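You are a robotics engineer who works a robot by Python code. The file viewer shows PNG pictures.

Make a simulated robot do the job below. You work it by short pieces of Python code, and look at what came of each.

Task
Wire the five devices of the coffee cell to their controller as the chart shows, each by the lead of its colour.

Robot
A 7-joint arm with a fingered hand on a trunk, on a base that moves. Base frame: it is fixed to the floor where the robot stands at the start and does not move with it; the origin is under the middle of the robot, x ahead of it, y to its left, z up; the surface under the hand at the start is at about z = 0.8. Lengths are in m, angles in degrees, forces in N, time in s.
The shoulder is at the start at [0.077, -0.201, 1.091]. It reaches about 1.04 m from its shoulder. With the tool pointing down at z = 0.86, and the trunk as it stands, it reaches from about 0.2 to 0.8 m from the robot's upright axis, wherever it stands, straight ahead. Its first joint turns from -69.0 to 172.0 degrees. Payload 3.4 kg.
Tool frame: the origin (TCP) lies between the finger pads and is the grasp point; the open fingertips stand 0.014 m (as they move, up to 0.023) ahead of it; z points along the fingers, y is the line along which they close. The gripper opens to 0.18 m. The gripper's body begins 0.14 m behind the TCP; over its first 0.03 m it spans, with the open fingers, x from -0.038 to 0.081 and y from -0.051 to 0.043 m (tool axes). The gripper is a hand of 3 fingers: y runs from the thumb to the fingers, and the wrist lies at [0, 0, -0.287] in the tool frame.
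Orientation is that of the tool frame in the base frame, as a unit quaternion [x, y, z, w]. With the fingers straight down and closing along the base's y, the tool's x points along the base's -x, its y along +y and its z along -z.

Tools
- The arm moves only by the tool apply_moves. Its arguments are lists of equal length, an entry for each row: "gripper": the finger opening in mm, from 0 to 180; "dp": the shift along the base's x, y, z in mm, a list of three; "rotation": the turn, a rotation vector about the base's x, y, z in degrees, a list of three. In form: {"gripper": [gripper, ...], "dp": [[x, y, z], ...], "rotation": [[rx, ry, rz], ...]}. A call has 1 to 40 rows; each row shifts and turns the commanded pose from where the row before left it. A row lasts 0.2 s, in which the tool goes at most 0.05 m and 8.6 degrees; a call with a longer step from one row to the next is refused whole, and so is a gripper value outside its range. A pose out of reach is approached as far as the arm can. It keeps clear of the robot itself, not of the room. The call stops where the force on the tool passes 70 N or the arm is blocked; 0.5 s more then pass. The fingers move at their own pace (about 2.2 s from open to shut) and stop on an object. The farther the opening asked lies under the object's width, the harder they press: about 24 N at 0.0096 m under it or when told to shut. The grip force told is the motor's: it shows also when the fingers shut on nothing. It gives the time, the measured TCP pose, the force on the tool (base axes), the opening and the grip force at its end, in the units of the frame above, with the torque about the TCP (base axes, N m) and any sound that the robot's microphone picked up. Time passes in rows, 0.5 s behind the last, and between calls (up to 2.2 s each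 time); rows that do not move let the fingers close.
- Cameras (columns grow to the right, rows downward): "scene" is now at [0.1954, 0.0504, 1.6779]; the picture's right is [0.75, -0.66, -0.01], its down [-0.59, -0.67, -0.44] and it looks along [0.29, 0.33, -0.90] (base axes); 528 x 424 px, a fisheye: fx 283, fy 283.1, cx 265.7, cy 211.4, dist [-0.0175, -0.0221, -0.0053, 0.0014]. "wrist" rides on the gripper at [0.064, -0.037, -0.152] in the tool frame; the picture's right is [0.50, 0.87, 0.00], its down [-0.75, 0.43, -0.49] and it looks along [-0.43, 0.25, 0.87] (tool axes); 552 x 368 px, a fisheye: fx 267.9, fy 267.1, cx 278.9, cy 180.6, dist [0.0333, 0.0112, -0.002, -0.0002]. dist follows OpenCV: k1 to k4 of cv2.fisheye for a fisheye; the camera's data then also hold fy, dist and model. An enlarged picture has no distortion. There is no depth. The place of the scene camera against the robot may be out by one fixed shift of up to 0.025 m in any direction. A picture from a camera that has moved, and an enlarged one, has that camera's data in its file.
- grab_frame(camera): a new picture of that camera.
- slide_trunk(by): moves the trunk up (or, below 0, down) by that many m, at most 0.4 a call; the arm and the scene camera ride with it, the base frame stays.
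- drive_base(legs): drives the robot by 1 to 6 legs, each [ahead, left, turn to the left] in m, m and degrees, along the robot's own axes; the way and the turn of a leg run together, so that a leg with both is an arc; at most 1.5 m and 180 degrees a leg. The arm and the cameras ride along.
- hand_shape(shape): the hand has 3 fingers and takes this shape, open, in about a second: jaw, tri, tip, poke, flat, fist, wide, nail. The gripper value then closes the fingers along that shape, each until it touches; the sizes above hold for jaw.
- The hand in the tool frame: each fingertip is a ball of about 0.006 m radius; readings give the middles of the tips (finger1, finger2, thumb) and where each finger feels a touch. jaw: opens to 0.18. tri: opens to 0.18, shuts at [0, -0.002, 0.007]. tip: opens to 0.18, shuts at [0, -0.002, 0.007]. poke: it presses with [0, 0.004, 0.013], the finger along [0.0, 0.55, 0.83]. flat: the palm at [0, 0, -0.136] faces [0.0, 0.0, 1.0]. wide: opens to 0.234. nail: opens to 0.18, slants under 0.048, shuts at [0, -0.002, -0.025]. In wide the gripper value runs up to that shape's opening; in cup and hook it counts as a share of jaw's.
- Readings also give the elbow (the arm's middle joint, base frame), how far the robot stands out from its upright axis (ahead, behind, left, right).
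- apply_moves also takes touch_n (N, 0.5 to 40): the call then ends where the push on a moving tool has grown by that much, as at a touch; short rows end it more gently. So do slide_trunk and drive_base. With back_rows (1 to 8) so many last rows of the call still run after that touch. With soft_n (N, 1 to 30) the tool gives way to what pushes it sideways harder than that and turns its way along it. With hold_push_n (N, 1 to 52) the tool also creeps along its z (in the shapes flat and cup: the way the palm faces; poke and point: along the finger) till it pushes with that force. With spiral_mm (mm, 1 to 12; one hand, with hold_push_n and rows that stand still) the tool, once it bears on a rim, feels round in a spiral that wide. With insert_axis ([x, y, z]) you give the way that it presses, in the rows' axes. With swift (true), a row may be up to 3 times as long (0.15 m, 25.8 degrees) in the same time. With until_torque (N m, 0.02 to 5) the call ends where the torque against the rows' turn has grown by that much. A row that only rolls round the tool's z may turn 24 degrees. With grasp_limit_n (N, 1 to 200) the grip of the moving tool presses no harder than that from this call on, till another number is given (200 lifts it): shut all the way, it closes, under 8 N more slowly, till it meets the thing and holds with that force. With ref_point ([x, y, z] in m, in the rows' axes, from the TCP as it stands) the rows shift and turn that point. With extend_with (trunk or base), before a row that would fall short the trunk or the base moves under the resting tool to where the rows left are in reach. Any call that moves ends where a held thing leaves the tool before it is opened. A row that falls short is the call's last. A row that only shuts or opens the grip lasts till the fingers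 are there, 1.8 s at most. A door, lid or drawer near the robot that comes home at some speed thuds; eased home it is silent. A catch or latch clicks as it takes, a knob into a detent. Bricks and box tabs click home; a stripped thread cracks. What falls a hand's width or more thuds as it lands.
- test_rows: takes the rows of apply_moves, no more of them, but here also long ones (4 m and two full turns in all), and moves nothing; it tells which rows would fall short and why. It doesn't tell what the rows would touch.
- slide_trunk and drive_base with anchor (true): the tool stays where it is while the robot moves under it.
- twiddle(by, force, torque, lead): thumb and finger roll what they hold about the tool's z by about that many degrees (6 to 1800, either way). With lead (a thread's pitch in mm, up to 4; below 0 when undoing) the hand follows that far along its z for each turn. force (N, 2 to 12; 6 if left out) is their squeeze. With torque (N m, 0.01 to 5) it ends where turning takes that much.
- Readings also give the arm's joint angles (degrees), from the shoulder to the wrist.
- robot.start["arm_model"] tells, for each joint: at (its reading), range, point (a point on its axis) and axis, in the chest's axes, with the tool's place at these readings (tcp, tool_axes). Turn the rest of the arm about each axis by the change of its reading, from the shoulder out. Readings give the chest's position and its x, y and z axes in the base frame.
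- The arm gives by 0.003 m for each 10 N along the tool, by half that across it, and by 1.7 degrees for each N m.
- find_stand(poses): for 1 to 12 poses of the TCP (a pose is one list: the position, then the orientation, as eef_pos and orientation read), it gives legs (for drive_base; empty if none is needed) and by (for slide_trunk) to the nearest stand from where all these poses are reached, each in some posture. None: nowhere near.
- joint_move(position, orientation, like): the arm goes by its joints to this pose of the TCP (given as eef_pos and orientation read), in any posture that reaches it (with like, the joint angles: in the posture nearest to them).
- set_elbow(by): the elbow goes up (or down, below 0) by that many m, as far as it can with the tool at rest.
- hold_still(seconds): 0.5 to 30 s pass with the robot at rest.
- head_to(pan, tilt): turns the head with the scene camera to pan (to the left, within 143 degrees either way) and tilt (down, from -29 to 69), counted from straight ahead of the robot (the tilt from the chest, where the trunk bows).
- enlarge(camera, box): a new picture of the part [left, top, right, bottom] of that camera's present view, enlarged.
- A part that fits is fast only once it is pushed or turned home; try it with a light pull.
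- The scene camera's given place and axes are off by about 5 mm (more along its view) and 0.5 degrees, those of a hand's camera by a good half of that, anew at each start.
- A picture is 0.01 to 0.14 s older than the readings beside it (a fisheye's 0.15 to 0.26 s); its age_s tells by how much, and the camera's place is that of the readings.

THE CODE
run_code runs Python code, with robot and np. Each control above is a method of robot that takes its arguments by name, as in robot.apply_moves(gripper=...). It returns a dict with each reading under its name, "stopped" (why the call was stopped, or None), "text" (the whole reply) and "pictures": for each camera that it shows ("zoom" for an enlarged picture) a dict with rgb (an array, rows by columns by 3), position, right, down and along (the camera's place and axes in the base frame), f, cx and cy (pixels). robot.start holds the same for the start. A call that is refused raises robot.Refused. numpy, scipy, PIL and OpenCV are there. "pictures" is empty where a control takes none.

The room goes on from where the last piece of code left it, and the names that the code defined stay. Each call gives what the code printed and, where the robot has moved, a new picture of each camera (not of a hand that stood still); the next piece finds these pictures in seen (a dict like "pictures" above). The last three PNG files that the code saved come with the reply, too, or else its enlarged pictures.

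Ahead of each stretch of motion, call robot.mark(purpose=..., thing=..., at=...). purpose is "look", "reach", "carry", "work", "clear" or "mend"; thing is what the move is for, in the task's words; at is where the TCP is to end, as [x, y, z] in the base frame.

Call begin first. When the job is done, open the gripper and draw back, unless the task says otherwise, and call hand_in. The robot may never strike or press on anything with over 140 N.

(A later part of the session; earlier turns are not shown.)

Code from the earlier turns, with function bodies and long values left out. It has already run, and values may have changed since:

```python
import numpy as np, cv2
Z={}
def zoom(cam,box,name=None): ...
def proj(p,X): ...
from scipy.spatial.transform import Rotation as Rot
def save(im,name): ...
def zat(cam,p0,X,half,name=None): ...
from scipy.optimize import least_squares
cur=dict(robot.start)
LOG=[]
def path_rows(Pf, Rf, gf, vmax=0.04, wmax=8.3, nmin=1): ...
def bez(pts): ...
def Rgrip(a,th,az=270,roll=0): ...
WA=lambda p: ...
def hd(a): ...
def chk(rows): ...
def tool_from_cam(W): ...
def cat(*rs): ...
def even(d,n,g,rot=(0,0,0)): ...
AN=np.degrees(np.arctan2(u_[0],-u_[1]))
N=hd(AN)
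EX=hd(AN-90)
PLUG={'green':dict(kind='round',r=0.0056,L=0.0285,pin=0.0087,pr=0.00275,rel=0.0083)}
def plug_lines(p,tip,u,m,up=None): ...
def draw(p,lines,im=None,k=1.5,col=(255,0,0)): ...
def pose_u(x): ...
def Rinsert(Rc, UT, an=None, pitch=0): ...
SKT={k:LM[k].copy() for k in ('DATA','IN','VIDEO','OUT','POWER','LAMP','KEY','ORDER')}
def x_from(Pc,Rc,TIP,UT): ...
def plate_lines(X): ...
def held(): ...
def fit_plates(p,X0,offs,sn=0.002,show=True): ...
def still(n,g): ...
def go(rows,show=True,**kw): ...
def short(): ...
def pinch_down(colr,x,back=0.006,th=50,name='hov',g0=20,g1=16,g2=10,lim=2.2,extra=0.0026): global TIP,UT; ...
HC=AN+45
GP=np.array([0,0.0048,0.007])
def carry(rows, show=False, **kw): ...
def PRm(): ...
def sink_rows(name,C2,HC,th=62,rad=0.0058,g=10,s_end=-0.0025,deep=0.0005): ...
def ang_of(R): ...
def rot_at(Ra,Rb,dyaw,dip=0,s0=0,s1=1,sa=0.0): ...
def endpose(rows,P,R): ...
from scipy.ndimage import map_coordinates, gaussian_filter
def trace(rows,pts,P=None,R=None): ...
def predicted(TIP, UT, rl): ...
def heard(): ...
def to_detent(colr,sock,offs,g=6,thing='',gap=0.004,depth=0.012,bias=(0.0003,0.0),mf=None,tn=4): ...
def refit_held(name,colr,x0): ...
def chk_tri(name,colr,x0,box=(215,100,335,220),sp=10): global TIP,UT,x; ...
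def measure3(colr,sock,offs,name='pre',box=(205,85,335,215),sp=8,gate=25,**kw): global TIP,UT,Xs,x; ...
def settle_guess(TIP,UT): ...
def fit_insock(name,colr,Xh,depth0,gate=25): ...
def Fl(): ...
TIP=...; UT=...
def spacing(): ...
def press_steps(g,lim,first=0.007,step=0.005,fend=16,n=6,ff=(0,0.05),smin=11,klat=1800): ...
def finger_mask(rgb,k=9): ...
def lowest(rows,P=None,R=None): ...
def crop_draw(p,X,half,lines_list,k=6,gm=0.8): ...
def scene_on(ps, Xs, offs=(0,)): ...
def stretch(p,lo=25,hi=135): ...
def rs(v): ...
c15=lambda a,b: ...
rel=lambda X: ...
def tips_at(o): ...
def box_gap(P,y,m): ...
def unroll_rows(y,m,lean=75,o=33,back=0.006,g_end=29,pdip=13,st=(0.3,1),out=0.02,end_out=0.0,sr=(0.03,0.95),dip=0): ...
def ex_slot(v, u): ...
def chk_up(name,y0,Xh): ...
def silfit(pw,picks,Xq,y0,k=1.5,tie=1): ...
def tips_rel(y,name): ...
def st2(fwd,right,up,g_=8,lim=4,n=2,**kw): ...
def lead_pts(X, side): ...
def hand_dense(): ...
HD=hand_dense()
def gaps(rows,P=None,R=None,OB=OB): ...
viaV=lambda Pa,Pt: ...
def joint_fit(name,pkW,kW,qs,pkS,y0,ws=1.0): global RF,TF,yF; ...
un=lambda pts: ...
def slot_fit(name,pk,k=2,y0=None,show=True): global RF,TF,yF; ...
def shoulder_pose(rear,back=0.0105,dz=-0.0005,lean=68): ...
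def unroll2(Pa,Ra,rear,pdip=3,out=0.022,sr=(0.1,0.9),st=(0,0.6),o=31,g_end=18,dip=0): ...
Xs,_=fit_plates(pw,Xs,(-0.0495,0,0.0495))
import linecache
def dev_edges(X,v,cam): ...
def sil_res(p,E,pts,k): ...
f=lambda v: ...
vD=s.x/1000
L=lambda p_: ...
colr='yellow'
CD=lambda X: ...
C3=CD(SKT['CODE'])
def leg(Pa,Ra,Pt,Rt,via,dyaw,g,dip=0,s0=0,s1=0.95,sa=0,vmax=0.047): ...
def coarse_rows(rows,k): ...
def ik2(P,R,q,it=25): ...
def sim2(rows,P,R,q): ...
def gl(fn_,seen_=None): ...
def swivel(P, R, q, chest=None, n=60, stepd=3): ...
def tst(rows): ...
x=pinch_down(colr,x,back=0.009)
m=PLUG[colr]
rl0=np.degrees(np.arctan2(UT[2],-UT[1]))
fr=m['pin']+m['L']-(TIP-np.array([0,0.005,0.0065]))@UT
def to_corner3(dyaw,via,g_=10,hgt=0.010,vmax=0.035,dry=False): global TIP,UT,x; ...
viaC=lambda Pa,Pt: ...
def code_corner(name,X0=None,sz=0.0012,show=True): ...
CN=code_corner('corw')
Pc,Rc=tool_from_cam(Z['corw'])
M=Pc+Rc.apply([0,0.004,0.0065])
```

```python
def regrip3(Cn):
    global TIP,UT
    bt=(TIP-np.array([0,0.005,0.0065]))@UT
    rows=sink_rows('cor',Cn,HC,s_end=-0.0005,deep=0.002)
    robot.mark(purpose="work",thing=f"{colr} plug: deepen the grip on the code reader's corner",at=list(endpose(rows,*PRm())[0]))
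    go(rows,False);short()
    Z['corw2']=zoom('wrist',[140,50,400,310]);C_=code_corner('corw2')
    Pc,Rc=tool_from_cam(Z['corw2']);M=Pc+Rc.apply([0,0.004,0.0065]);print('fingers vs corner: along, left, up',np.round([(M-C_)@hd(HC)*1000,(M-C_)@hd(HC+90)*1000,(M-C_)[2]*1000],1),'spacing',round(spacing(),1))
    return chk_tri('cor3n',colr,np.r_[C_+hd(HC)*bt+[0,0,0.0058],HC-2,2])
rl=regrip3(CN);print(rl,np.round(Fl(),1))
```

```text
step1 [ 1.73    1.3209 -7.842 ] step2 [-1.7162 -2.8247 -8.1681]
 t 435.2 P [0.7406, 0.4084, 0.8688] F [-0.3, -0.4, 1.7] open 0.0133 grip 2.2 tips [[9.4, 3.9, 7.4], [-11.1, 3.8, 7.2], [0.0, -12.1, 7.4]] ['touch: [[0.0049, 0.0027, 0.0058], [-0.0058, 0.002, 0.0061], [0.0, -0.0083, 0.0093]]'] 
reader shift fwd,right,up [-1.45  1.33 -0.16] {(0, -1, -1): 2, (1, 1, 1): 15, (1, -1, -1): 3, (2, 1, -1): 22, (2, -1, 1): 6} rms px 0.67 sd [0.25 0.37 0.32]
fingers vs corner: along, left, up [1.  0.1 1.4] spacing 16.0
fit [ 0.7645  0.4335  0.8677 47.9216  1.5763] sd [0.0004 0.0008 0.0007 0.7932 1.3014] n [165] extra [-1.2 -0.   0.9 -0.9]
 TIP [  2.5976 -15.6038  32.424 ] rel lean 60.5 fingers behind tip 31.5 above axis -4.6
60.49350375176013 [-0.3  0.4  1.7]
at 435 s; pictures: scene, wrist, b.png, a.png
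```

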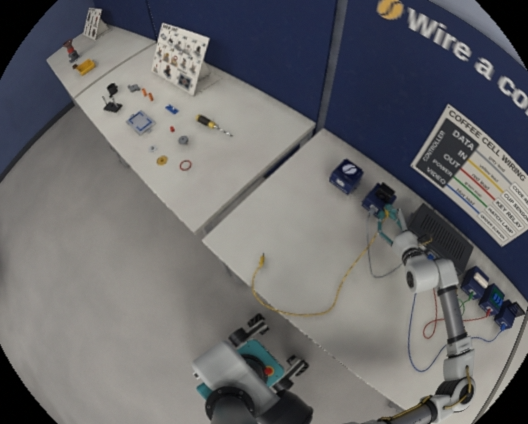

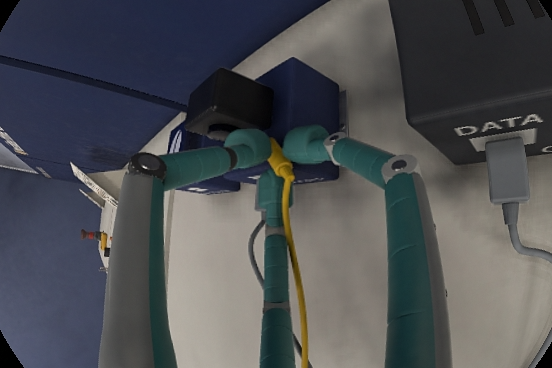

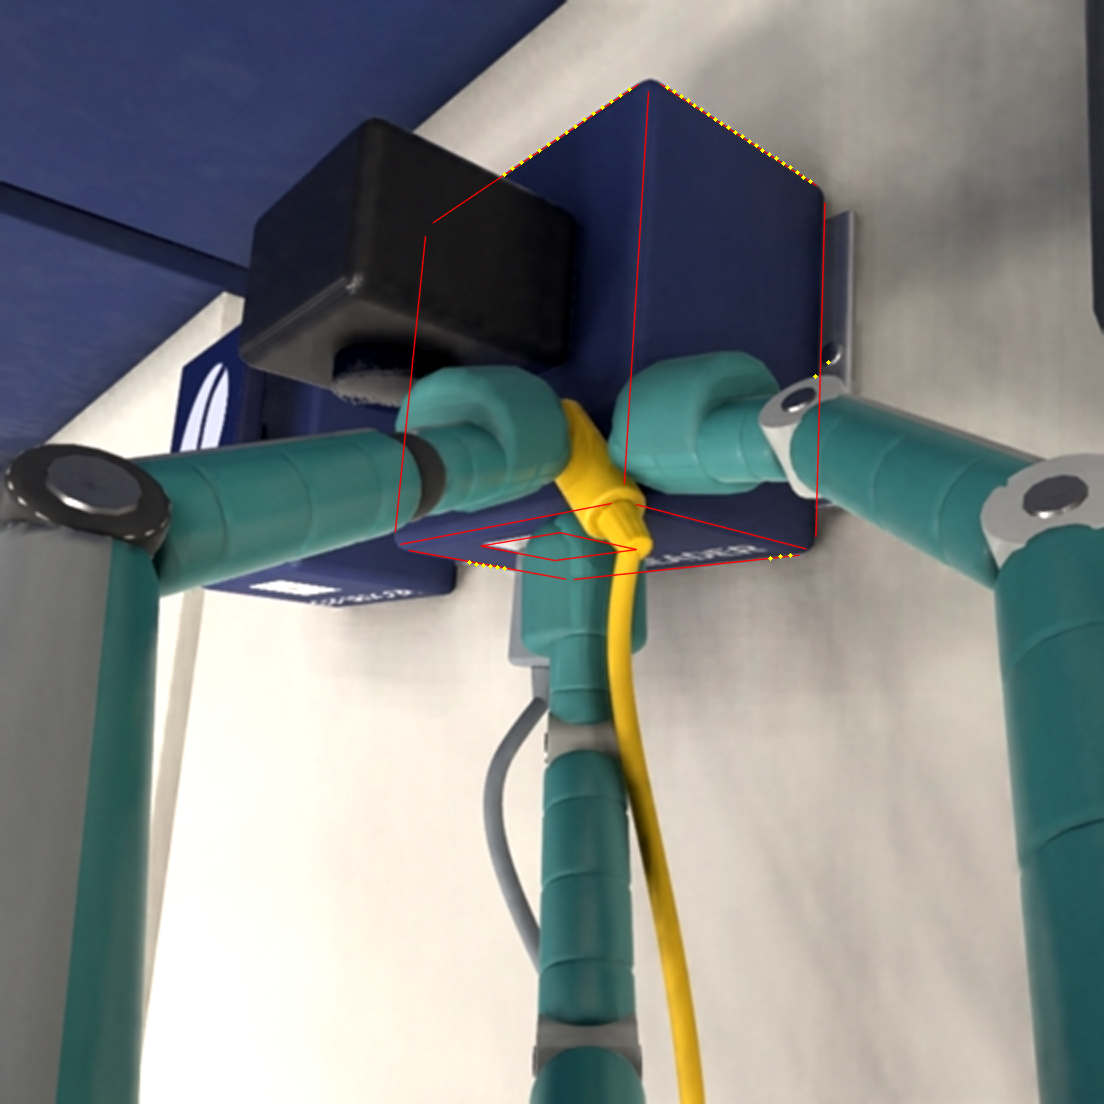

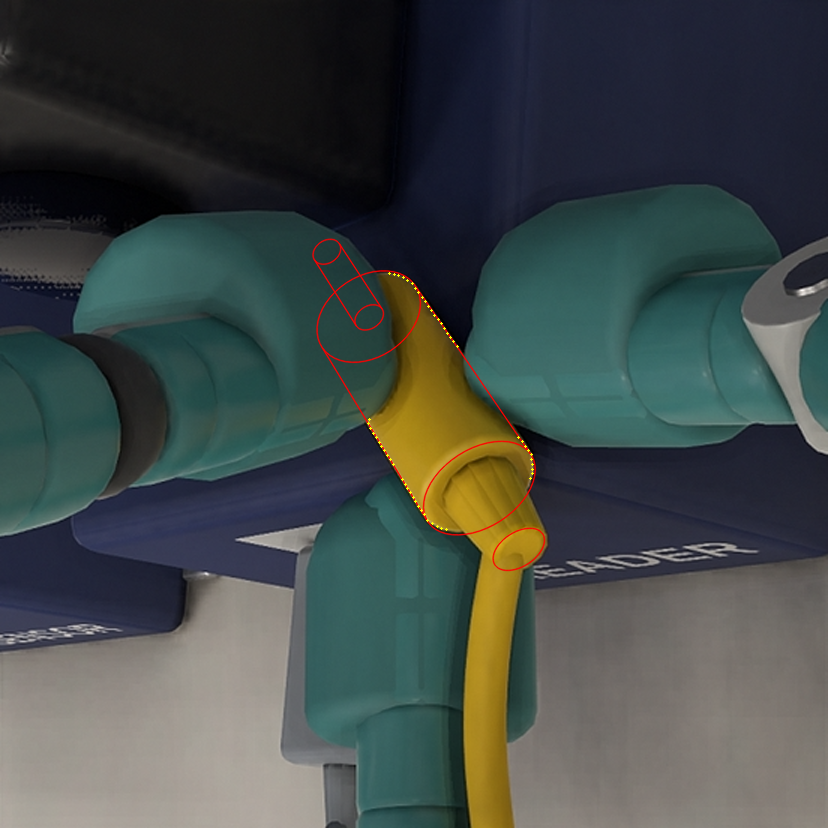

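```python
robot.mark(purpose="carry",thing="yellow plug to the controller's IN socket",at=list(SKT['IN']-N*0.045))
go(cat(even([0,0,0.0015],1,6),still(1,6)),False,grasp_limit_n=5);short();rl=chk_tri('cor4n',colr,x);print(rl,spacing())
def to_socket3(X,via,rl=69,roll=0,dip=10,g_=6,gap=0.012,vmax=0.035,dry=False,thing='',s0=0.12,s1=0.95):
    global TIP,UT
    Pa,Ra=PRm();T1,U1=predicted(*settle_guess(TIP,UT),rl);a0,t0,_=ang_of(Ra)
    Ri,_=Rinsert(Rgrip(a0,t0),U1);Ri=Rot.from_rotvec(N*np.radians(roll))*Ri;Pt=X-N*gap-Ri.apply(T1)
    up=even(np.array([0,0,0.007])-hd(a0)*0.004,1,g_);Pb=Pa+np.array(up['dp'][0])/1000
    rows=cat(up,path_rows(bez([Pb,*via(Pb,Pt),Pt]),rot_at(Ra,Ri,AN-a0,dip,s0,s1),lambda s:g_,vmax),still(1,g_))
    ok=chk(cat(rows,even(N*0.03,3,g_)))
    if dry:
        T_=trace(rows,T1[None])[:,0];print(np.round(np.c_[(T_-X)@N,(T_-X)@EX,T_[:,2]-X[2]]*1000).T);return rows
    if not ok: return 'reach'
    robot.mark(purpose="carry",thing=thing,at=list(Pt))
    s=carry(rows);short()
    if s=='false':
        Pa,Ra=PRm();rows=cat(path_rows(bez([Pa,Pa-N*0.03+[0,0,0.01],Pt-N*0.05+[0,0,0.02],Pt]),rot_at(Ra,Ri,AN-ang_of(Ra)[0],dip*0.5,0,s1),lambda s:g_,vmax),still(1,g_));s=carry(rows);short()
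    TIP,UT=T1,U1;print(cur['joint angles']);return s
OB={'grey':lead_pts(np.array([0.7558,0.284,0.8416]),1),'blue':lead_pts(SKT['VIDEO'],0),'code':lead_pts(SKT['CODE'],0.5)}
viaI=lambda Pb,Pt:[Pb-hd(HC)*0.055+[0,0,0.02],Pb-N*0.085+EX*0.10+[0,0,0.03],Pt-N*0.035+[0,0,0.035]]
rows=to_socket3(SKT['IN'],viaI,roll=-18,dry=True)
print(gaps(rows,OB=OB),gaps(cat(rows,even(N*0.024,2,6)),OB=OB),np.round(lowest(rows).min(1)*1000))
T_=trace(rows,HD[:,:3]);print('hand to panel plane',np.round(((SKT['IN']-T_)@N-HD[:,3]).min(1)*1000))
```

```text
t 436.1 P [0.7403, 0.4072, 0.87] F [-1.0, 0.1, -1.1] open 0.0118 grip 3.4 tips [[9.4, 3.9, 7.4], [-11.1, 3.8, 7.2], [-0.6, -11.1, 6.5]] ['touch: [[0.0051, 0.0027, 0.0058], [-0.006, 0.0026, 0.0061], [0.0, -0.0069, 0.0091]]'] 
fit [ 0.7645  0.4321  0.8688 46.6758  1.2741] sd [0.0004 0.0007 0.0007 0.7827 1.2375] n [155] extra [-1.3 -0.   1.5 -0.8]
 TIP [  3.3792 -14.8184  32.5449] rel lean 60.9 fingers behind tip 31.3 above axis -4.0
60.85119921938395 14.950000000000001
16 rows: every row is in reach
[[  20.   15.    5.   -7.  -22.  -34.  -40.  -39.  -32.  -24.  -17.  -12.  -12.]
 [-195. -190. -178. -162. -133. -101.  -68.  -39.  -17.   -6.   -1.   -0.   -0.]
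 [  30.   32.   37.   39.   42.   41.   37.   30.   21.   12.    6.    0.    0.]]
{'grey': (np.float64(8.4), 11, np.float64(8.4)), 'blue': (np.float64(17.5), 11, np.float64(17.5)), 'code': (np.float64(32.1), 0, np.float64(152.6))} {'grey': (np.float64(2.3), 14, np.float64(2.3)), 'blue': (np.float64(8.1), 14, np.float64(8.1)), 'code': (np.float64(32.1), 0, np.float64(154.0))} [60. 62. 67. 71. 75. 75. 69. 59. 44. 31. 22. 16. 16.]
hand to panel plane [-11.  -6.   5.  17.  34.  47.  55.  56.  51.  44.  38.  32.  32.]
at 436 s; pictures: scene, wrist, a.png
```

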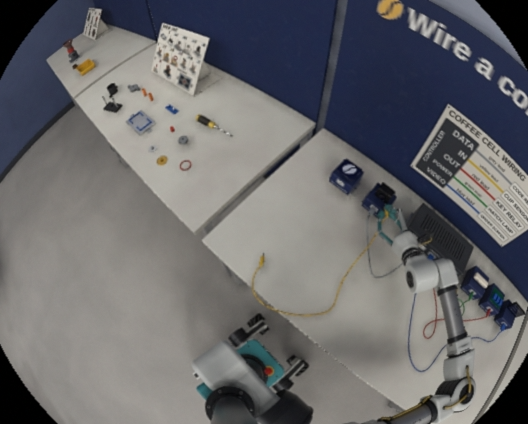

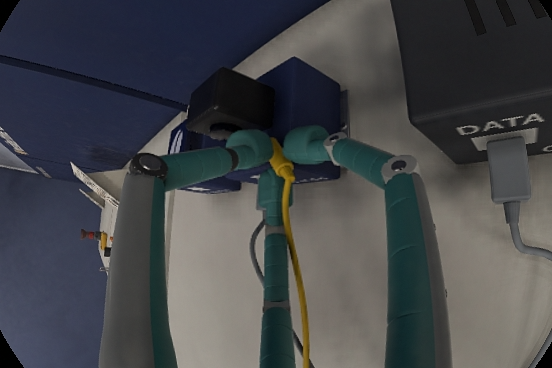

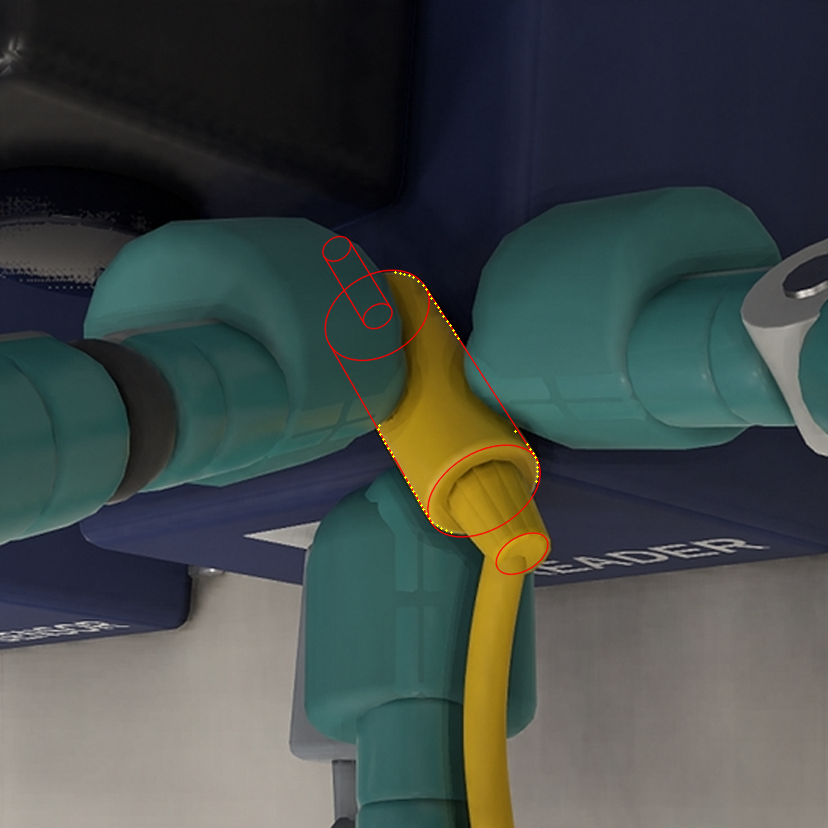

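```python
print(to_socket3(SKT['IN'],viaI,roll=-18,thing="yellow plug to the controller's IN socket"))
d=measure3(colr,'IN',(0,0.0495,-0.0495),name='pre')
```

```text
16 rows: every row is in reach
 t 440.2 P [0.7135, 0.2315, 0.8424] F [0.1, 0.0, 0.0] open 0.0099 grip 5.2 tips [[9.3, 3.9, 7.0], [-10.0, 3.8, 7.0], [0.4, -8.6, 6.8]] ['touch: [[0.0048, 0.0026, 0.0066], [-0.0059, 0.0035, 0.0075], [-0.0005, -0.0042, 0.0085]]'] 
[121.7, 27.8, -128.2, 121.9, -162.6, 76.4, 101.0]
ok
fit [0.7492 0.2324 0.8416 6.0875 3.4211] sd [0.0009 0.0003 0.0008 0.4601 1.3487] n [114] extra [-0.4 -0.   1.  -1.3]
 TIP [  2.1846 -11.0177  34.8077] rel lean 65.6 fingers behind tip 31.5 above axis -2.2
socket [0.7599 0.2341 0.8418] n 0.7796 spacing 0.9971 rot [ 0.02  0.05 -0.34] pts [[15, 0, 13, 7], [15, 15, 15, 2], [0, 3, 0, 0]] med mm 0.006
to go: fwd,right,up [10.75 -0.65  0.24] yaw err 0.3 pitch 3.4
at 440 s; pictures: scene, wrist, a.png
```

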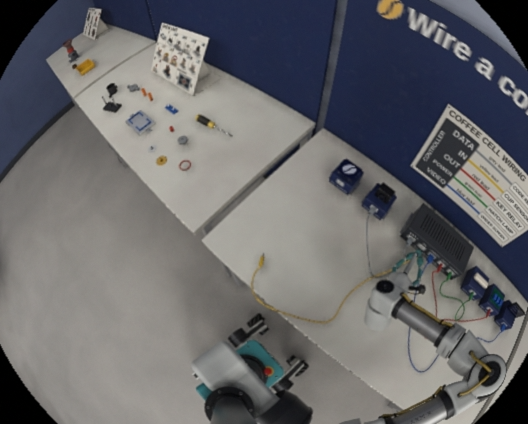

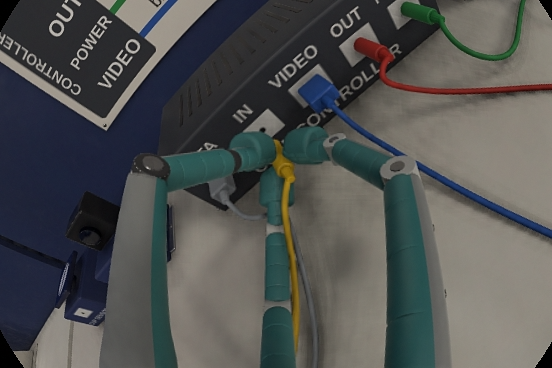

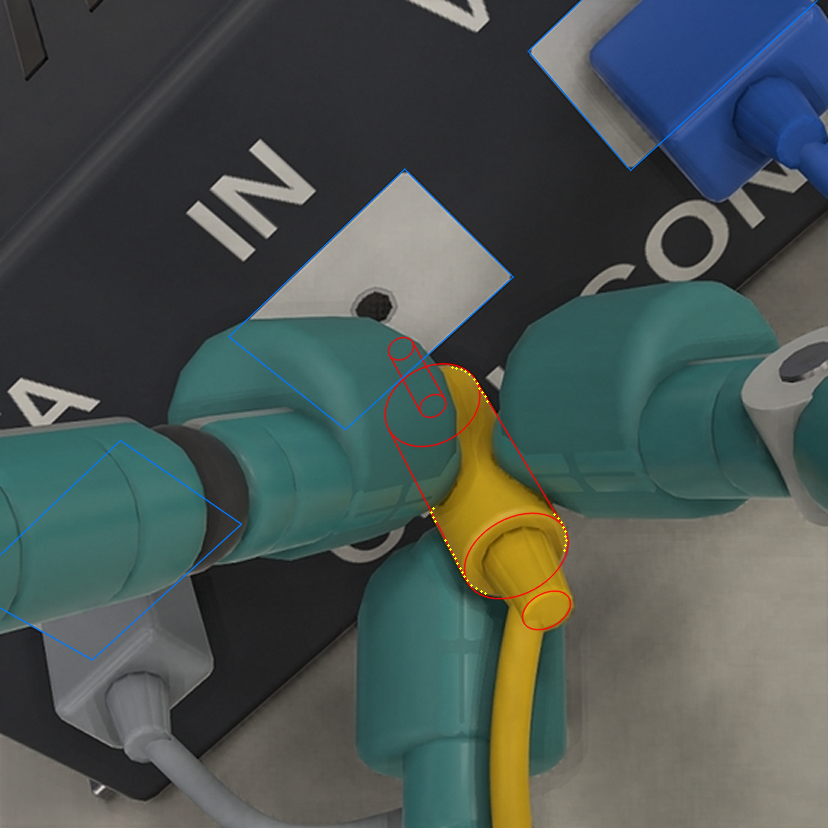

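```python
for i,r_ in enumerate(LOG):
    if 'snap' in r_.get('text','') and r_['clock']<330:
        for j in range(max(0,i-6),i+1):
            q_=LOG[j];t_=np.array(q_['fingertips'])*1000
            print(q_['clock'],q_['eef_pos'],'F',q_.get('mean force',q_['ft_force']),'grip',q_['grasp_force'],'sp',round((t_[0,1]+t_[1,1])/2-t_[2,1],1),'wid',round(t_[0,0]-t_[1,0],1),'snap' in q_.get('text',''))
        print()
p0=robot.grab_frame(camera='scene')['pictures']['scene'];Z['spre']=zat('scene',p0,Xs-N*0.015,24);q=stretch(scene_on(Z['spre'],Xs),20,190)
raw,im=crop_draw(q,Xs-N*0.012,110,[(plate_lines(Xs),(0,120,255)),(plug_lines(q,x[:3],pose_u(x)[0],m),(255,0,0))],k=3.3,gm=1);save(np.hstack([raw,im]),'c.png')
```

```text
97.1 [0.7768, 0.0474, 0.89] F [-0.55, 0.17, 0.4] grip 5.7 sp 14.2 wid 19.6 False
97.9 [0.7753, 0.0435, 0.8953] F [0.2, -0.6, -0.8] grip 5.9 sp 13.4 wid 19.6 False
100.4 [0.7271, 0.0823, 0.8466] F [-0.5, -0.6, -0.2] grip 5.3 sp 13.0 wid 20.0 False
101.3 [0.7361, 0.0819, 0.8418] F [0.5, 1.0, 0.6] grip 5.4 sp 13.0 wid 20.0 False
102.9 [0.7441, 0.0837, 0.8428] F [0.2, -0.7, -0.3] grip 8.2 sp 12.8 wid 18.8 False
105.0 [0.7475, 0.0843, 0.8423] F [-9.5, -1.4, 1.3] grip 13.6 sp 13.0 wid 18.8 False
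106.8 [0.7526, 0.0841, 0.8437] F [-11.9, -1.95, 1.37] grip 17.7 sp 10.8 wid 19.7 True

155.4 [0.7746, 0.0474, 0.8901] F [-0.1, 0.0, 2.0] grip 1.9 sp 17.8 wid 21.3 False
156.5 [0.7795, 0.049, 0.8884] F [0.7, 0.0, 1.5] grip 2.5 sp 16.6 wid 22.4 False
157.1 [0.7794, 0.0491, 0.8884] F [-0.15, -0.15, 0.88] grip 3.9 sp 16.6 wid 20.1 False
160.1 [0.7426, -0.0478, 0.8425] F [-0.4, 0.1, -0.4] grip 4.9 sp 13.4 wid 20.6 False
161.3 [0.7503, -0.0461, 0.8428] F [0.7, 0.4, 0.7] grip 5.7 sp 14.2 wid 18.9 False
163.1 [0.761, -0.0464, 0.8436] F [-0.2, 0.5, 0.6] grip 5.4 sp 13.6 wid 18.3 False
164.4 [0.7684, -0.0454, 0.8435] F [-11.7, -0.6, 0.0] grip 12.1 sp 12.6 wid 18.6 True

216.9 [0.7397, 0.1325, 0.8435] F [0.7, 0.1, 0.7] grip 8.3 sp 14.3 wid 19.1 False
218.7 [0.7547, 0.1342, 0.8472] F [-7.2, -3.2, 10.6] grip 11.7 sp 0.4 wid 16.2 False
220.4 [0.7275, 0.1296, 0.8405] F [-0.5, -0.8, 0.2] grip 0.1 sp 26.0 wid 30.2 False
222.0 [0.7241, 0.1295, 0.8417] F [-0.3, 1.0, 0.4] grip 4.4 sp 12.1 wid 13.1 False
223.9 [0.7266, 0.1314, 0.8403] F [-8.0, -1.2, 3.7] grip 5.9 sp 11.4 wid 12.5 False
224.5 [0.7278, 0.1306, 0.8413] F [-9.19, -1.13, 1.52] grip 5.9 sp 11.4 wid 12.5 False
225.3 [0.733, 0.131, 0.8429] F [-10.1, -1.13, 0.23] grip 6.2 sp 11.4 wid 12.5 True

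251.7 [0.7781, 0.0503, 0.8891] F [-0.6, -0.6, 0.9] grip 4.9 sp 18.3 wid 18.7 False
255.8 [0.7526, -0.1645, 0.8429] F [0.3, 0.4, -0.3] grip 5.1 sp 17.0 wid 18.7 False
256.8 [0.7642, -0.1661, 0.8429] F [-0.2, 0.3, -0.5] grip 4.4 sp 16.2 wid 17.5 False
258.4 [0.773, -0.1651, 0.8416] F [2.6, 0.1, -0.7] grip 5.0 sp 16.2 wid 17.5 False
259.4 [0.7768, -0.1655, 0.843] F [-5.9, -0.51, 0.12] grip 15.4 sp 15.4 wid 15.3 False
260.3 [0.7802, -0.1646, 0.8432] F [-9.82, -1.52, 0.77] grip 15.3 sp 15.2 wid 14.4 False
261.2 [0.7832, -0.1651, 0.8427] F [-13.42, -1.28, -0.74] grip 14.4 sp 14.6 wid 15.2 True

302.2 [0.7324, 0.2922, 0.8404] F [-4.45, -0.33, 2.69] grip 5.0 sp 16.8 wid 20.0 False
303.1 [0.7306, 0.29, 0.8413] F [-3.79, 0.44, 1.04] grip 5.3 sp 16.8 wid 20.0 False
304.1 [0.7312, 0.2912, 0.8428] F [-3.89, 0.07, 0.71] grip 4.8 sp 17.3 wid 21.1 False
305.4 [0.7331, 0.292, 0.8424] F [-7.26, 0.62, 2.34] grip 14.8 sp 12.4 wid 19.8 False
306.3 [0.7351, 0.2926, 0.8423] F [-11.65, 0.65, 2.83] grip 14.6 sp 12.2 wid 18.9 False
307.3 [0.7358, 0.2929, 0.8402] F [-11.81, 0.03, 5.62] grip 15.1 sp 13.4 wid 19.5 False
308.4 [0.74, 0.2947, 0.8402] F [-11.02, -1.21, 5.34] grip 14.8 sp 13.2 wid 19.2 True

head picture shift px [-10.6  -0.7]
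at 440 s; pictures: c.png
```

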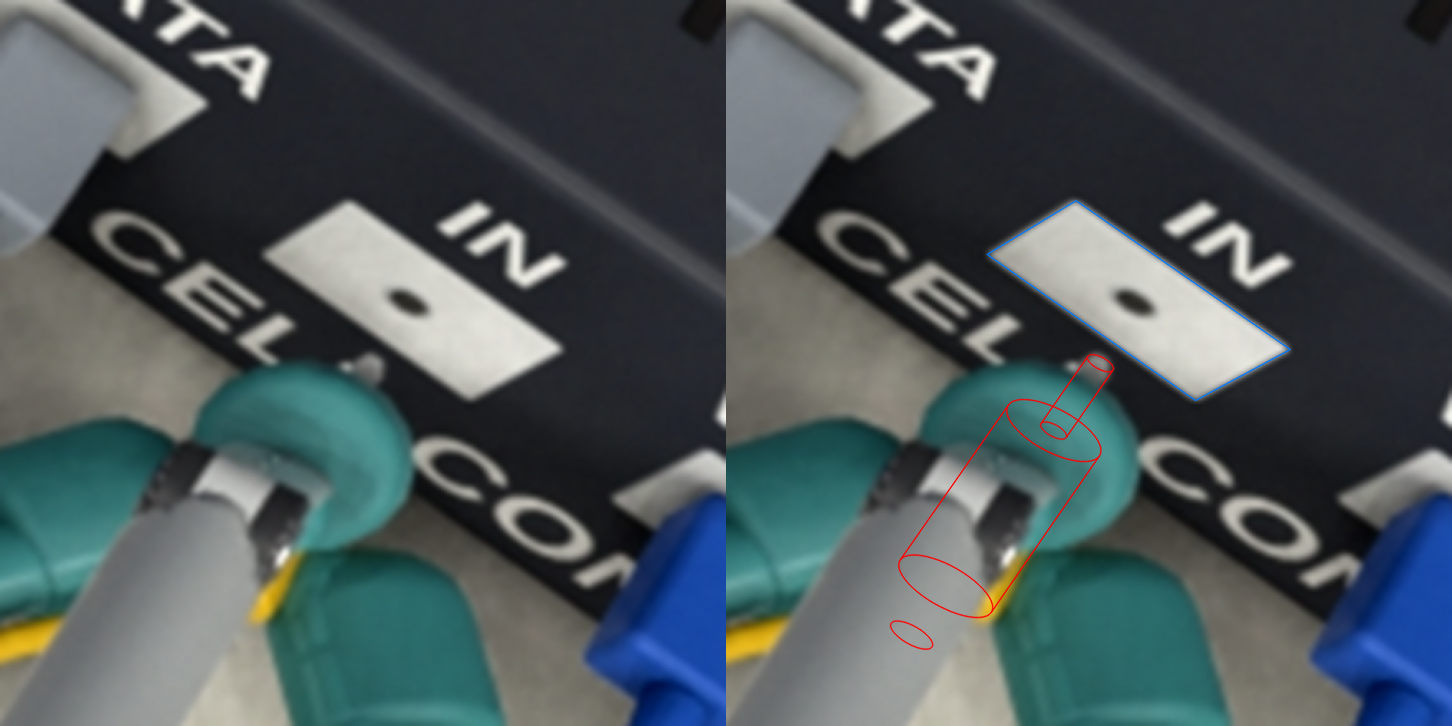

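```python
thing="yellow plug into the controller's IN socket"
print(to_detent(colr,'IN',(0,0.0495),thing=thing,depth=0.012,bias=(0,-0.0003),tn=3));print(np.round(Fl(),1),spacing(),cur['joint angles'])
xi,im=fit_insock('in1',colr,Xs,0.006);save(im,'b.png')
```

```text
t 441.0 P [0.7198, 0.232, 0.8454] F [-0.4, -0.5, -0.4] open 0.0099 grip 5.5 tips [[9.3, 3.9, 7.0], [-10.0, 3.8, 7.0], [0.4, -8.6, 6.8]] ['touch: [[0.005, 0.0026, 0.0072], [-0.0058, 0.0032, 0.0069], [-0.0001, -0.0052, 0.0071]]'] 
fit [ 0.7541  0.2351  0.8415  6.1506 -0.3668] sd [0.0008 0.0003 0.0008 0.4538 1.3396] n [114] extra [-0.4 -0.1  0.9 -1.2]
 TIP [  2.0987 -10.8127  34.8891] rel lean 65.9 fingers behind tip 31.5 above axis -2.2
socket [0.7582 0.2353 0.8413] n 0.778 spacing 0.9973 rot [-0.   -0.12 -0.27] pts [[15, 0, 10, 6], [15, 15, 15, 0]] med mm 0.008
to go: fwd,right,up [ 4.13  0.23 -0.29] yaw err 0.4 pitch -0.4
correct right,up [0.25 0.06] gap 4.1
 t 442.7 P [0.7278, 0.2324, 0.8454] F [0.4, -0.2, 0.1] open 0.0104 grip 4.8 tips [[9.3, 3.9, 7.0], [-10.0, 3.8, 7.0], [0.4, -8.6, 6.8]] ['touch: [[0.0047, 0.003, 0.0068], [-0.0069, 0.0042, 0.0076], [0.0004, -0.0036, 0.0084]]'] stopped in row 6: the force on the tool changed by as much as was asked; the commanded pose now lies on the row's line, as far along as the tool got
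travel 9.0 depth by travel 5.0
fit [0.7638 0.2348 0.8424 6.6652 0.713 ] sd [0.0008 0.0003 0.0008 0.4635 1.4348] n [113] extra [-0.4 -0.   0.8 -1.2]
 TIP [  1.9961 -11.0409  34.342 ] rel lean 64.8 fingers behind tip 31.1 above axis -2.0
socket [0.7605 0.2345 0.8424] n 0.7802 spacing 0.9975 rot [ 0.07  0.01 -0.21] pts [[14, 0, 7, 1], [15, 15, 15, 2]] med mm 0.007
to go: fwd,right,up [-3.32 -0.07 -0.03] yaw err 0.9 pitch 0.7
True
[0.4 0.2 0.1] 12.45 [123.4, 27.4, -128.0, 118.2, -157.2, 70.8, 97.9]
fit [0.7635 0.2347 0.8425 6.7848 0.3375] sd [0.0009 0.0002 0.0004 0.5418 1.711 ] n [113] extra [ 0.4  0.2  0.3  0.  -0.7]
 depth mm 3.1 yaw 1.0 pitch 0.3
at 443 s; pictures: scene, wrist, a.png, b.png
```

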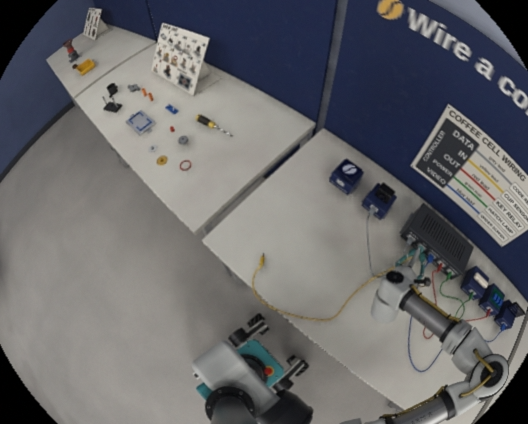

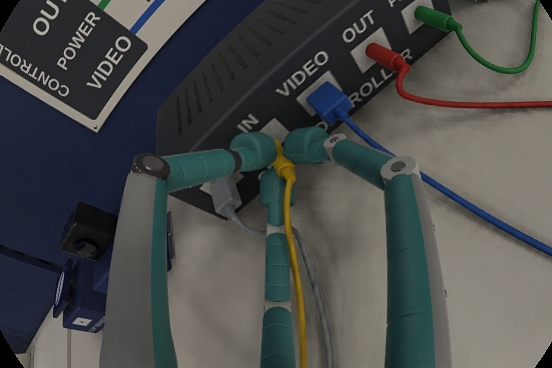

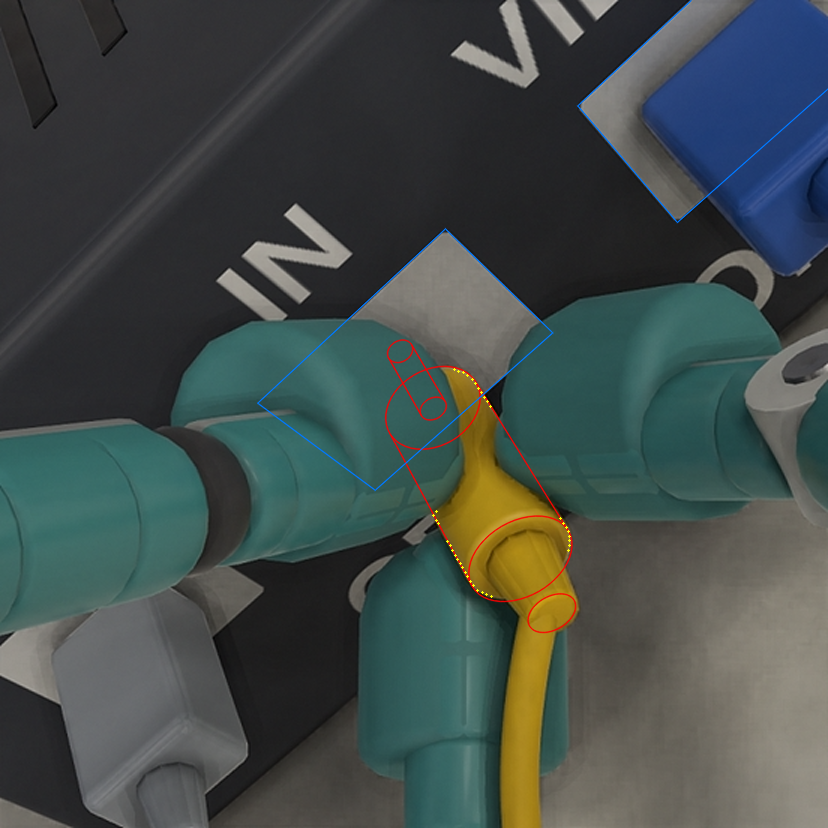

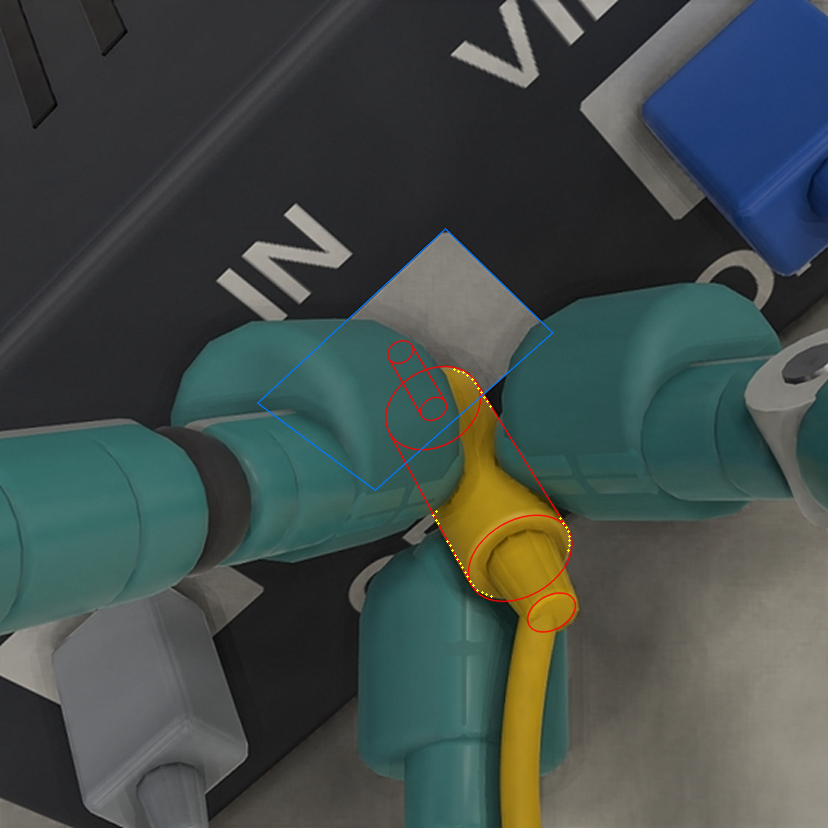

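```python
robot.mark(purpose="work",thing=thing,at=list(PRm()[0]+N*0.009))
r=press_steps(4,11,first=0.005,step=0.004,fend=13,n=2,smin=10.8);print(r,spacing())
d=measure3(colr,'IN',(0,0.0495),name='in2');xi,im=fit_insock('in2',colr,Xs,0.007);save(im,'b.png')
```

```text
step [5.  0.1 0.3] F [-3.1  0.2  0.3] travel 1.5 grip 11.1 tips [[9.3, 3.9, 7.0], [-8.9, 3.9, 7.2], [-0.4, -7.0, 4.6]] [] 
step [4.  0.1 0.4] F [-7.2  0.2  0.2] travel 4.7 grip 11.2 tips [[9.6, 4.8, 6.6], [-9.8, 3.5, 6.9], [-0.4, -7.0, 4.6]] [] 
none 11.15
fit [ 0.7672  0.2346  0.8419  5.8876 -0.2761] sd [0.0008 0.0003 0.0009 0.4667 1.5564] n [101] extra [-0.5 -0.1  1.  -1.4]
 TIP [ 2.3899 -9.4367 33.2393] rel lean 65.8 fingers behind tip 29.8 above axis -1.8
socket [0.7605 0.234  0.8416] n 0.7802 spacing 0.9977 rot [-0.02  0.01 -0.13] pts [[10, 0, 6, 0], [15, 15, 15, 0]] med mm 0.007
to go: fwd,right,up [-6.73 -0.06 -0.25] yaw err 0.1 pitch -0.3
fit [ 0.767   0.2346  0.8417  5.9417 -0.826 ] sd [0.0008 0.0002 0.0004 0.5265 1.7676] n [101] extra [ 0.2  0.4  0.  -0.1 -0.1]
 depth mm 6.6 yaw 0.2 pitch -0.8
at 444 s; pictures: scene, wrist, a.png, b.png
```

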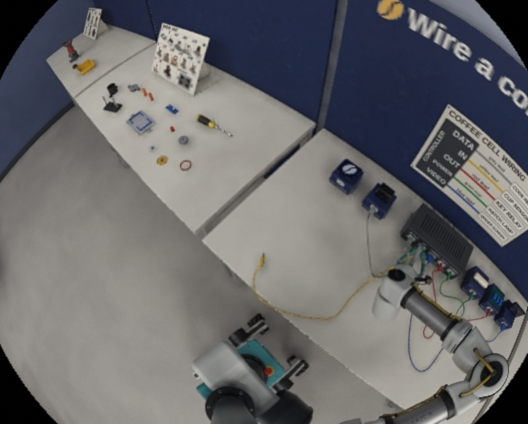

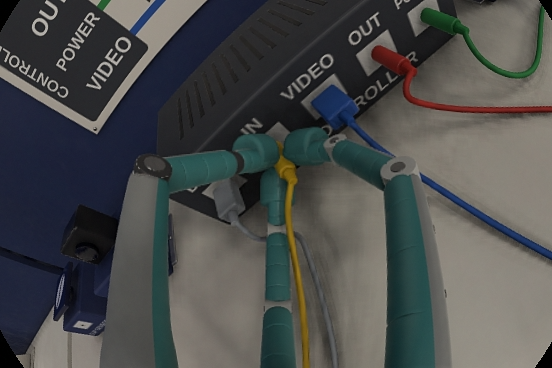

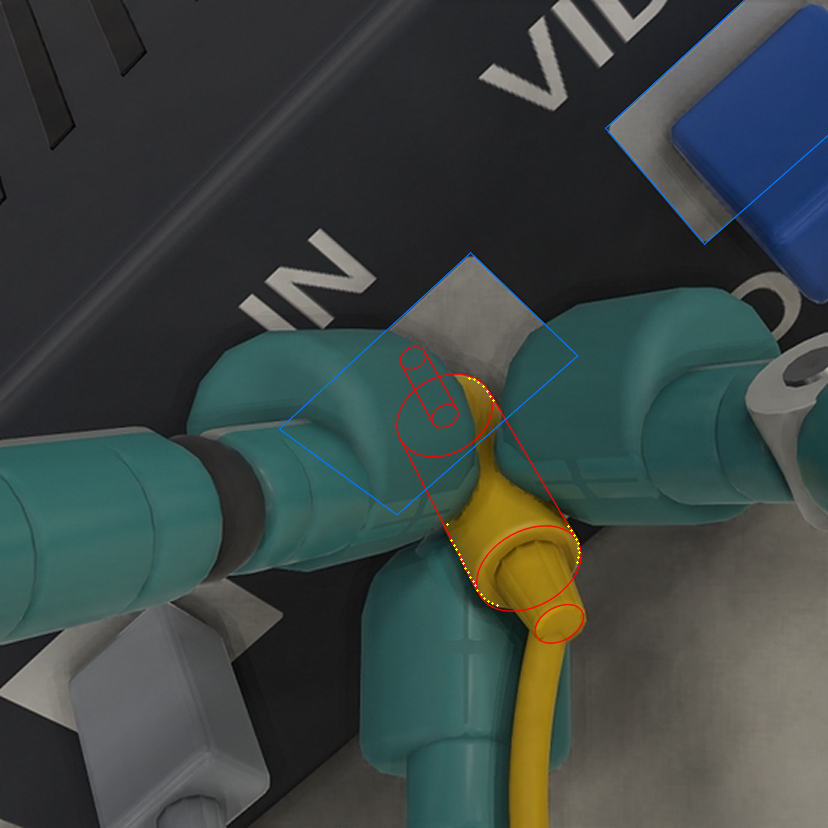

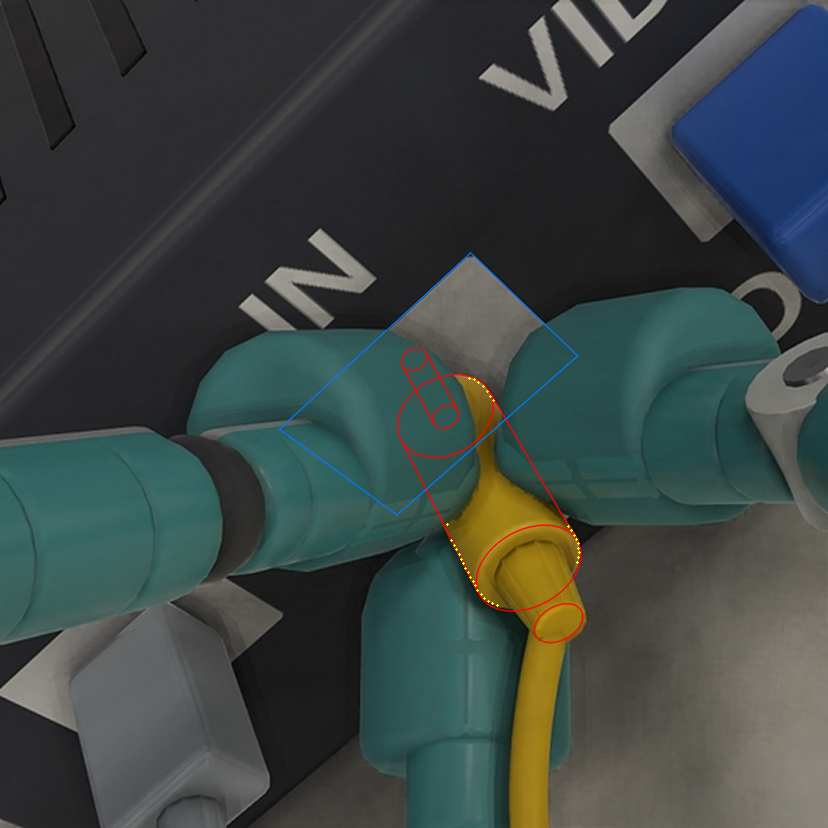

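```python
r=press_steps(4,12,first=0.004,step=0.004,fend=12.5,n=3,smin=9.3,ff=(0,0.02));print(r,spacing())
d=measure3(colr,'IN',(0,0.0495),name='in2');xi,im=fit_insock('in2',colr,Xs,0.011);save(im,'b.png')
```

```text
step [4.  0.1 0.1] F [-11.6   0.1   0.5] travel 2.2 grip 12.2 tips [[8.7, 5.6, 6.6], [-10.2, 4.9, 6.8], [0.1, -6.0, 4.9]] [] 
step [2.3 0.1 0.3] F [-9.2 -0.6  0.7] travel 6.2 grip 12.2 tips [[8.6, 4.8, 7.1], [-9.2, 5.6, 7.5], [0.1, -4.3, 4.2]] ['heard: snap'] 
step [ 3.7 -0.4  0.4] F [-11.7  -1.    1.1] travel 8.1 grip 12.0 tips [[8.0, 4.1, 6.3], [-10.4, 5.5, 6.5], [0.3, -3.6, 3.9]] [] 
slip 8.4
fit [ 0.7717  0.2361  0.8384  8.2155 -2.7573] sd [0.0009 0.0007 0.0019 0.9982 3.2653] n [105] extra [-0.2  0.1 -0.4 -0.8]
 TIP [ 0.0795 -4.9793 32.8031] rel lean 67.3 fingers behind tip 28.1 above axis 0.9
socket [0.7594 0.2335 0.8414] n 0.7791 spacing 0.998 rot [ 0.09  0.02 -0.17] pts [[3, 0, 5, 0], [15, 11, 15, 0]] med mm 0.008
to go: fwd,right,up [-12.54   1.3    3.03] yaw err 2.4 pitch -2.8
fit [ 0.7706  0.2349  0.8412  7.2764 -0.9088] sd [0.001  0.0004 0.0008 0.8687 2.9485] n [102] extra [ 0.2 -0.   0.4 -0.1  0.1]
 depth mm 11.2 yaw 1.5 pitch -0.9
at 447 s; pictures: scene, wrist, a.png, b.png
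```

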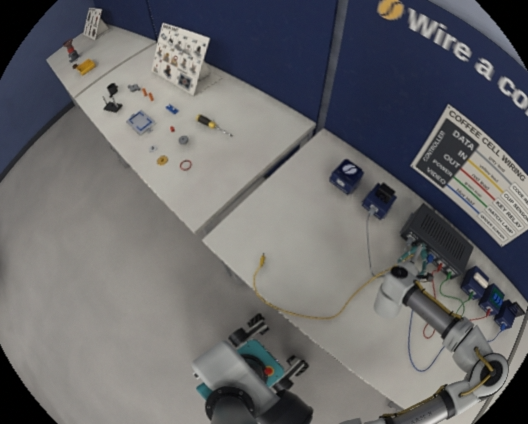

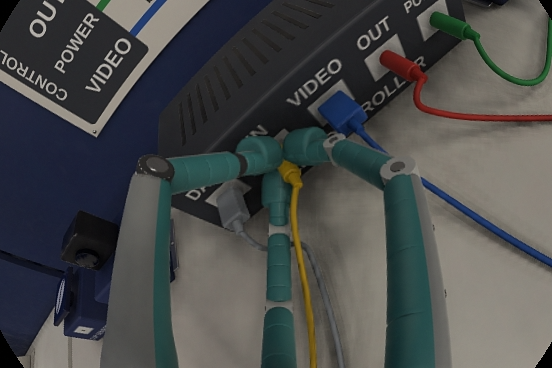

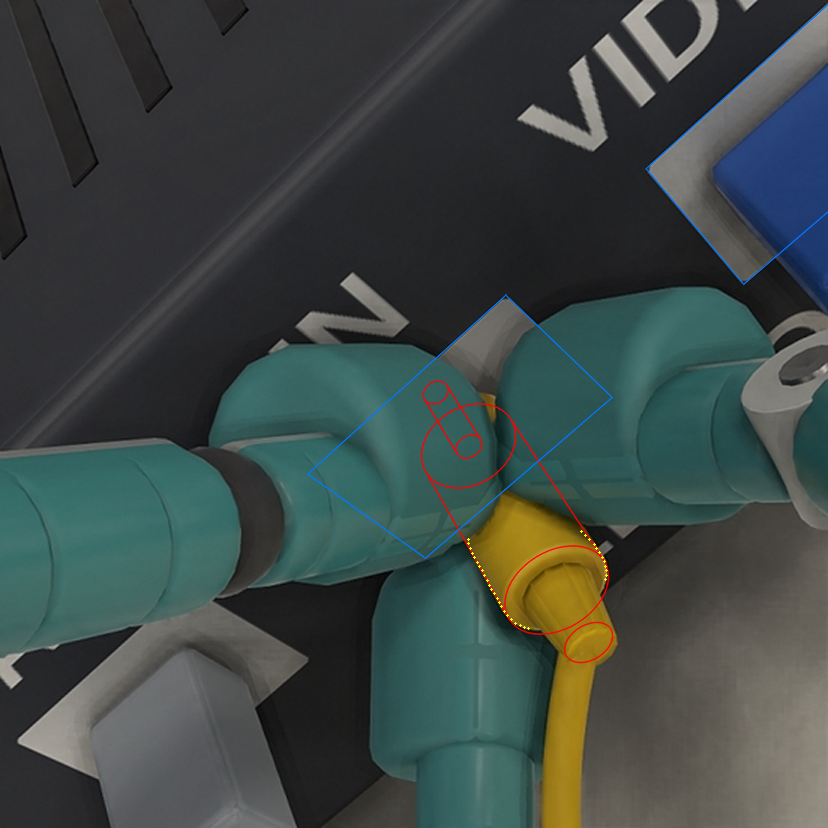

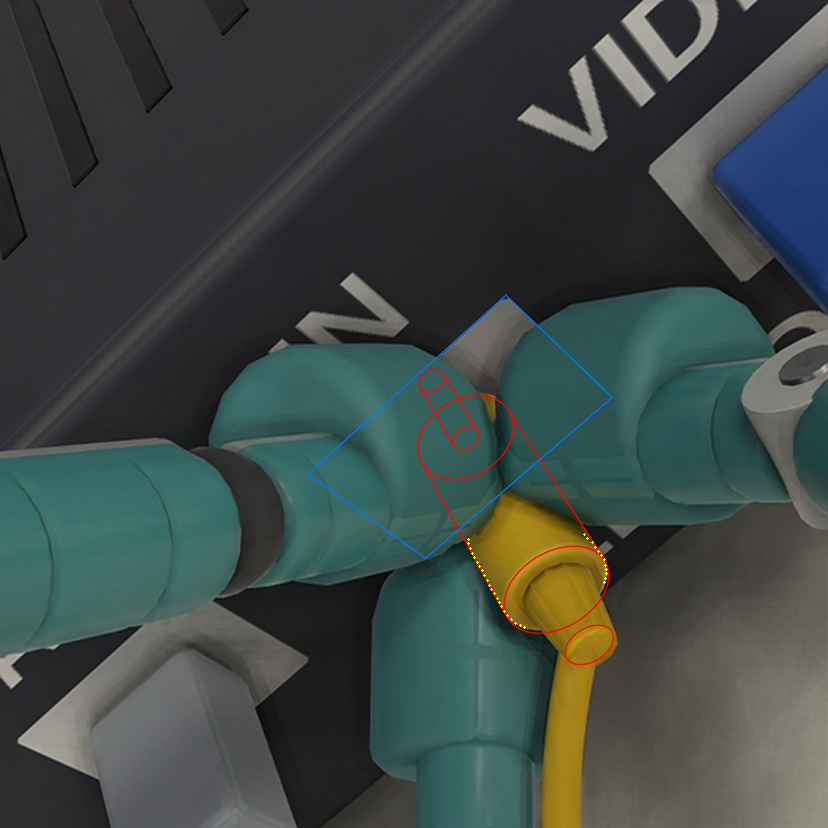

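```python
Pa,_=PRm();F=Fl();robot.mark(purpose="work",thing="light pull on the yellow plug in the IN socket",at=list(Pa-N*0.003))
go(cat(even(-N*(-F[0]+3.5)/1750+EX*F[1]/2500+[0,0,F[2]/2500-0.0005],3,4),still(2,4)),False,grasp_limit_n=7);short();print('F',np.round(Fl(),1),'tool moved',round((PRm()[0]-Pa)@N*1000,1),heard())
Z['q']=zoom('wrist',[205,85,335,215]);Xi,_=fit_plates(WA(zoom('wrist',[170,60,360,250])),Xs,(0,0.0495));xi,im=fit_insock('q',colr,Xi,0.012);save(im,'b.png')
```

```text
t 448.6 P [0.7386, 0.2338, 0.8476] F [2.1, 1.2, -1.5] open 0.0078 grip 6.7 tips [[8.4, 2.2, 6.8], [-9.9, 4.3, 7.6], [-0.4, -5.9, 5.7]] ['mean force: [1.95, 0.46, -0.94]', 'touch: [[0.0053, 0.0026, 0.007], [-0.0063, 0.004, 0.0075], [-0.0014, -0.0018, 0.0072]]'] 
F [ 2.  -0.3 -0.9] tool moved -1.8 []
socket [0.7607 0.2357 0.8412] n 0.7805 spacing 0.9982 rot [-0.03  0.02 -0.14] pts [[2, 0, 4, 0], [15, 8, 15, 0]] med mm 0.011
fit [0.7726 0.2368 0.8416 5.5663 0.9207] sd [0.0007 0.0004 0.0006 0.561  1.97  ] n [108] extra [ 0.1  0.4 -0.1  0.1 -0. ]
 depth mm 12.0 yaw -0.2 pitch 0.9
at 449 s; pictures: scene, wrist, b.png
```

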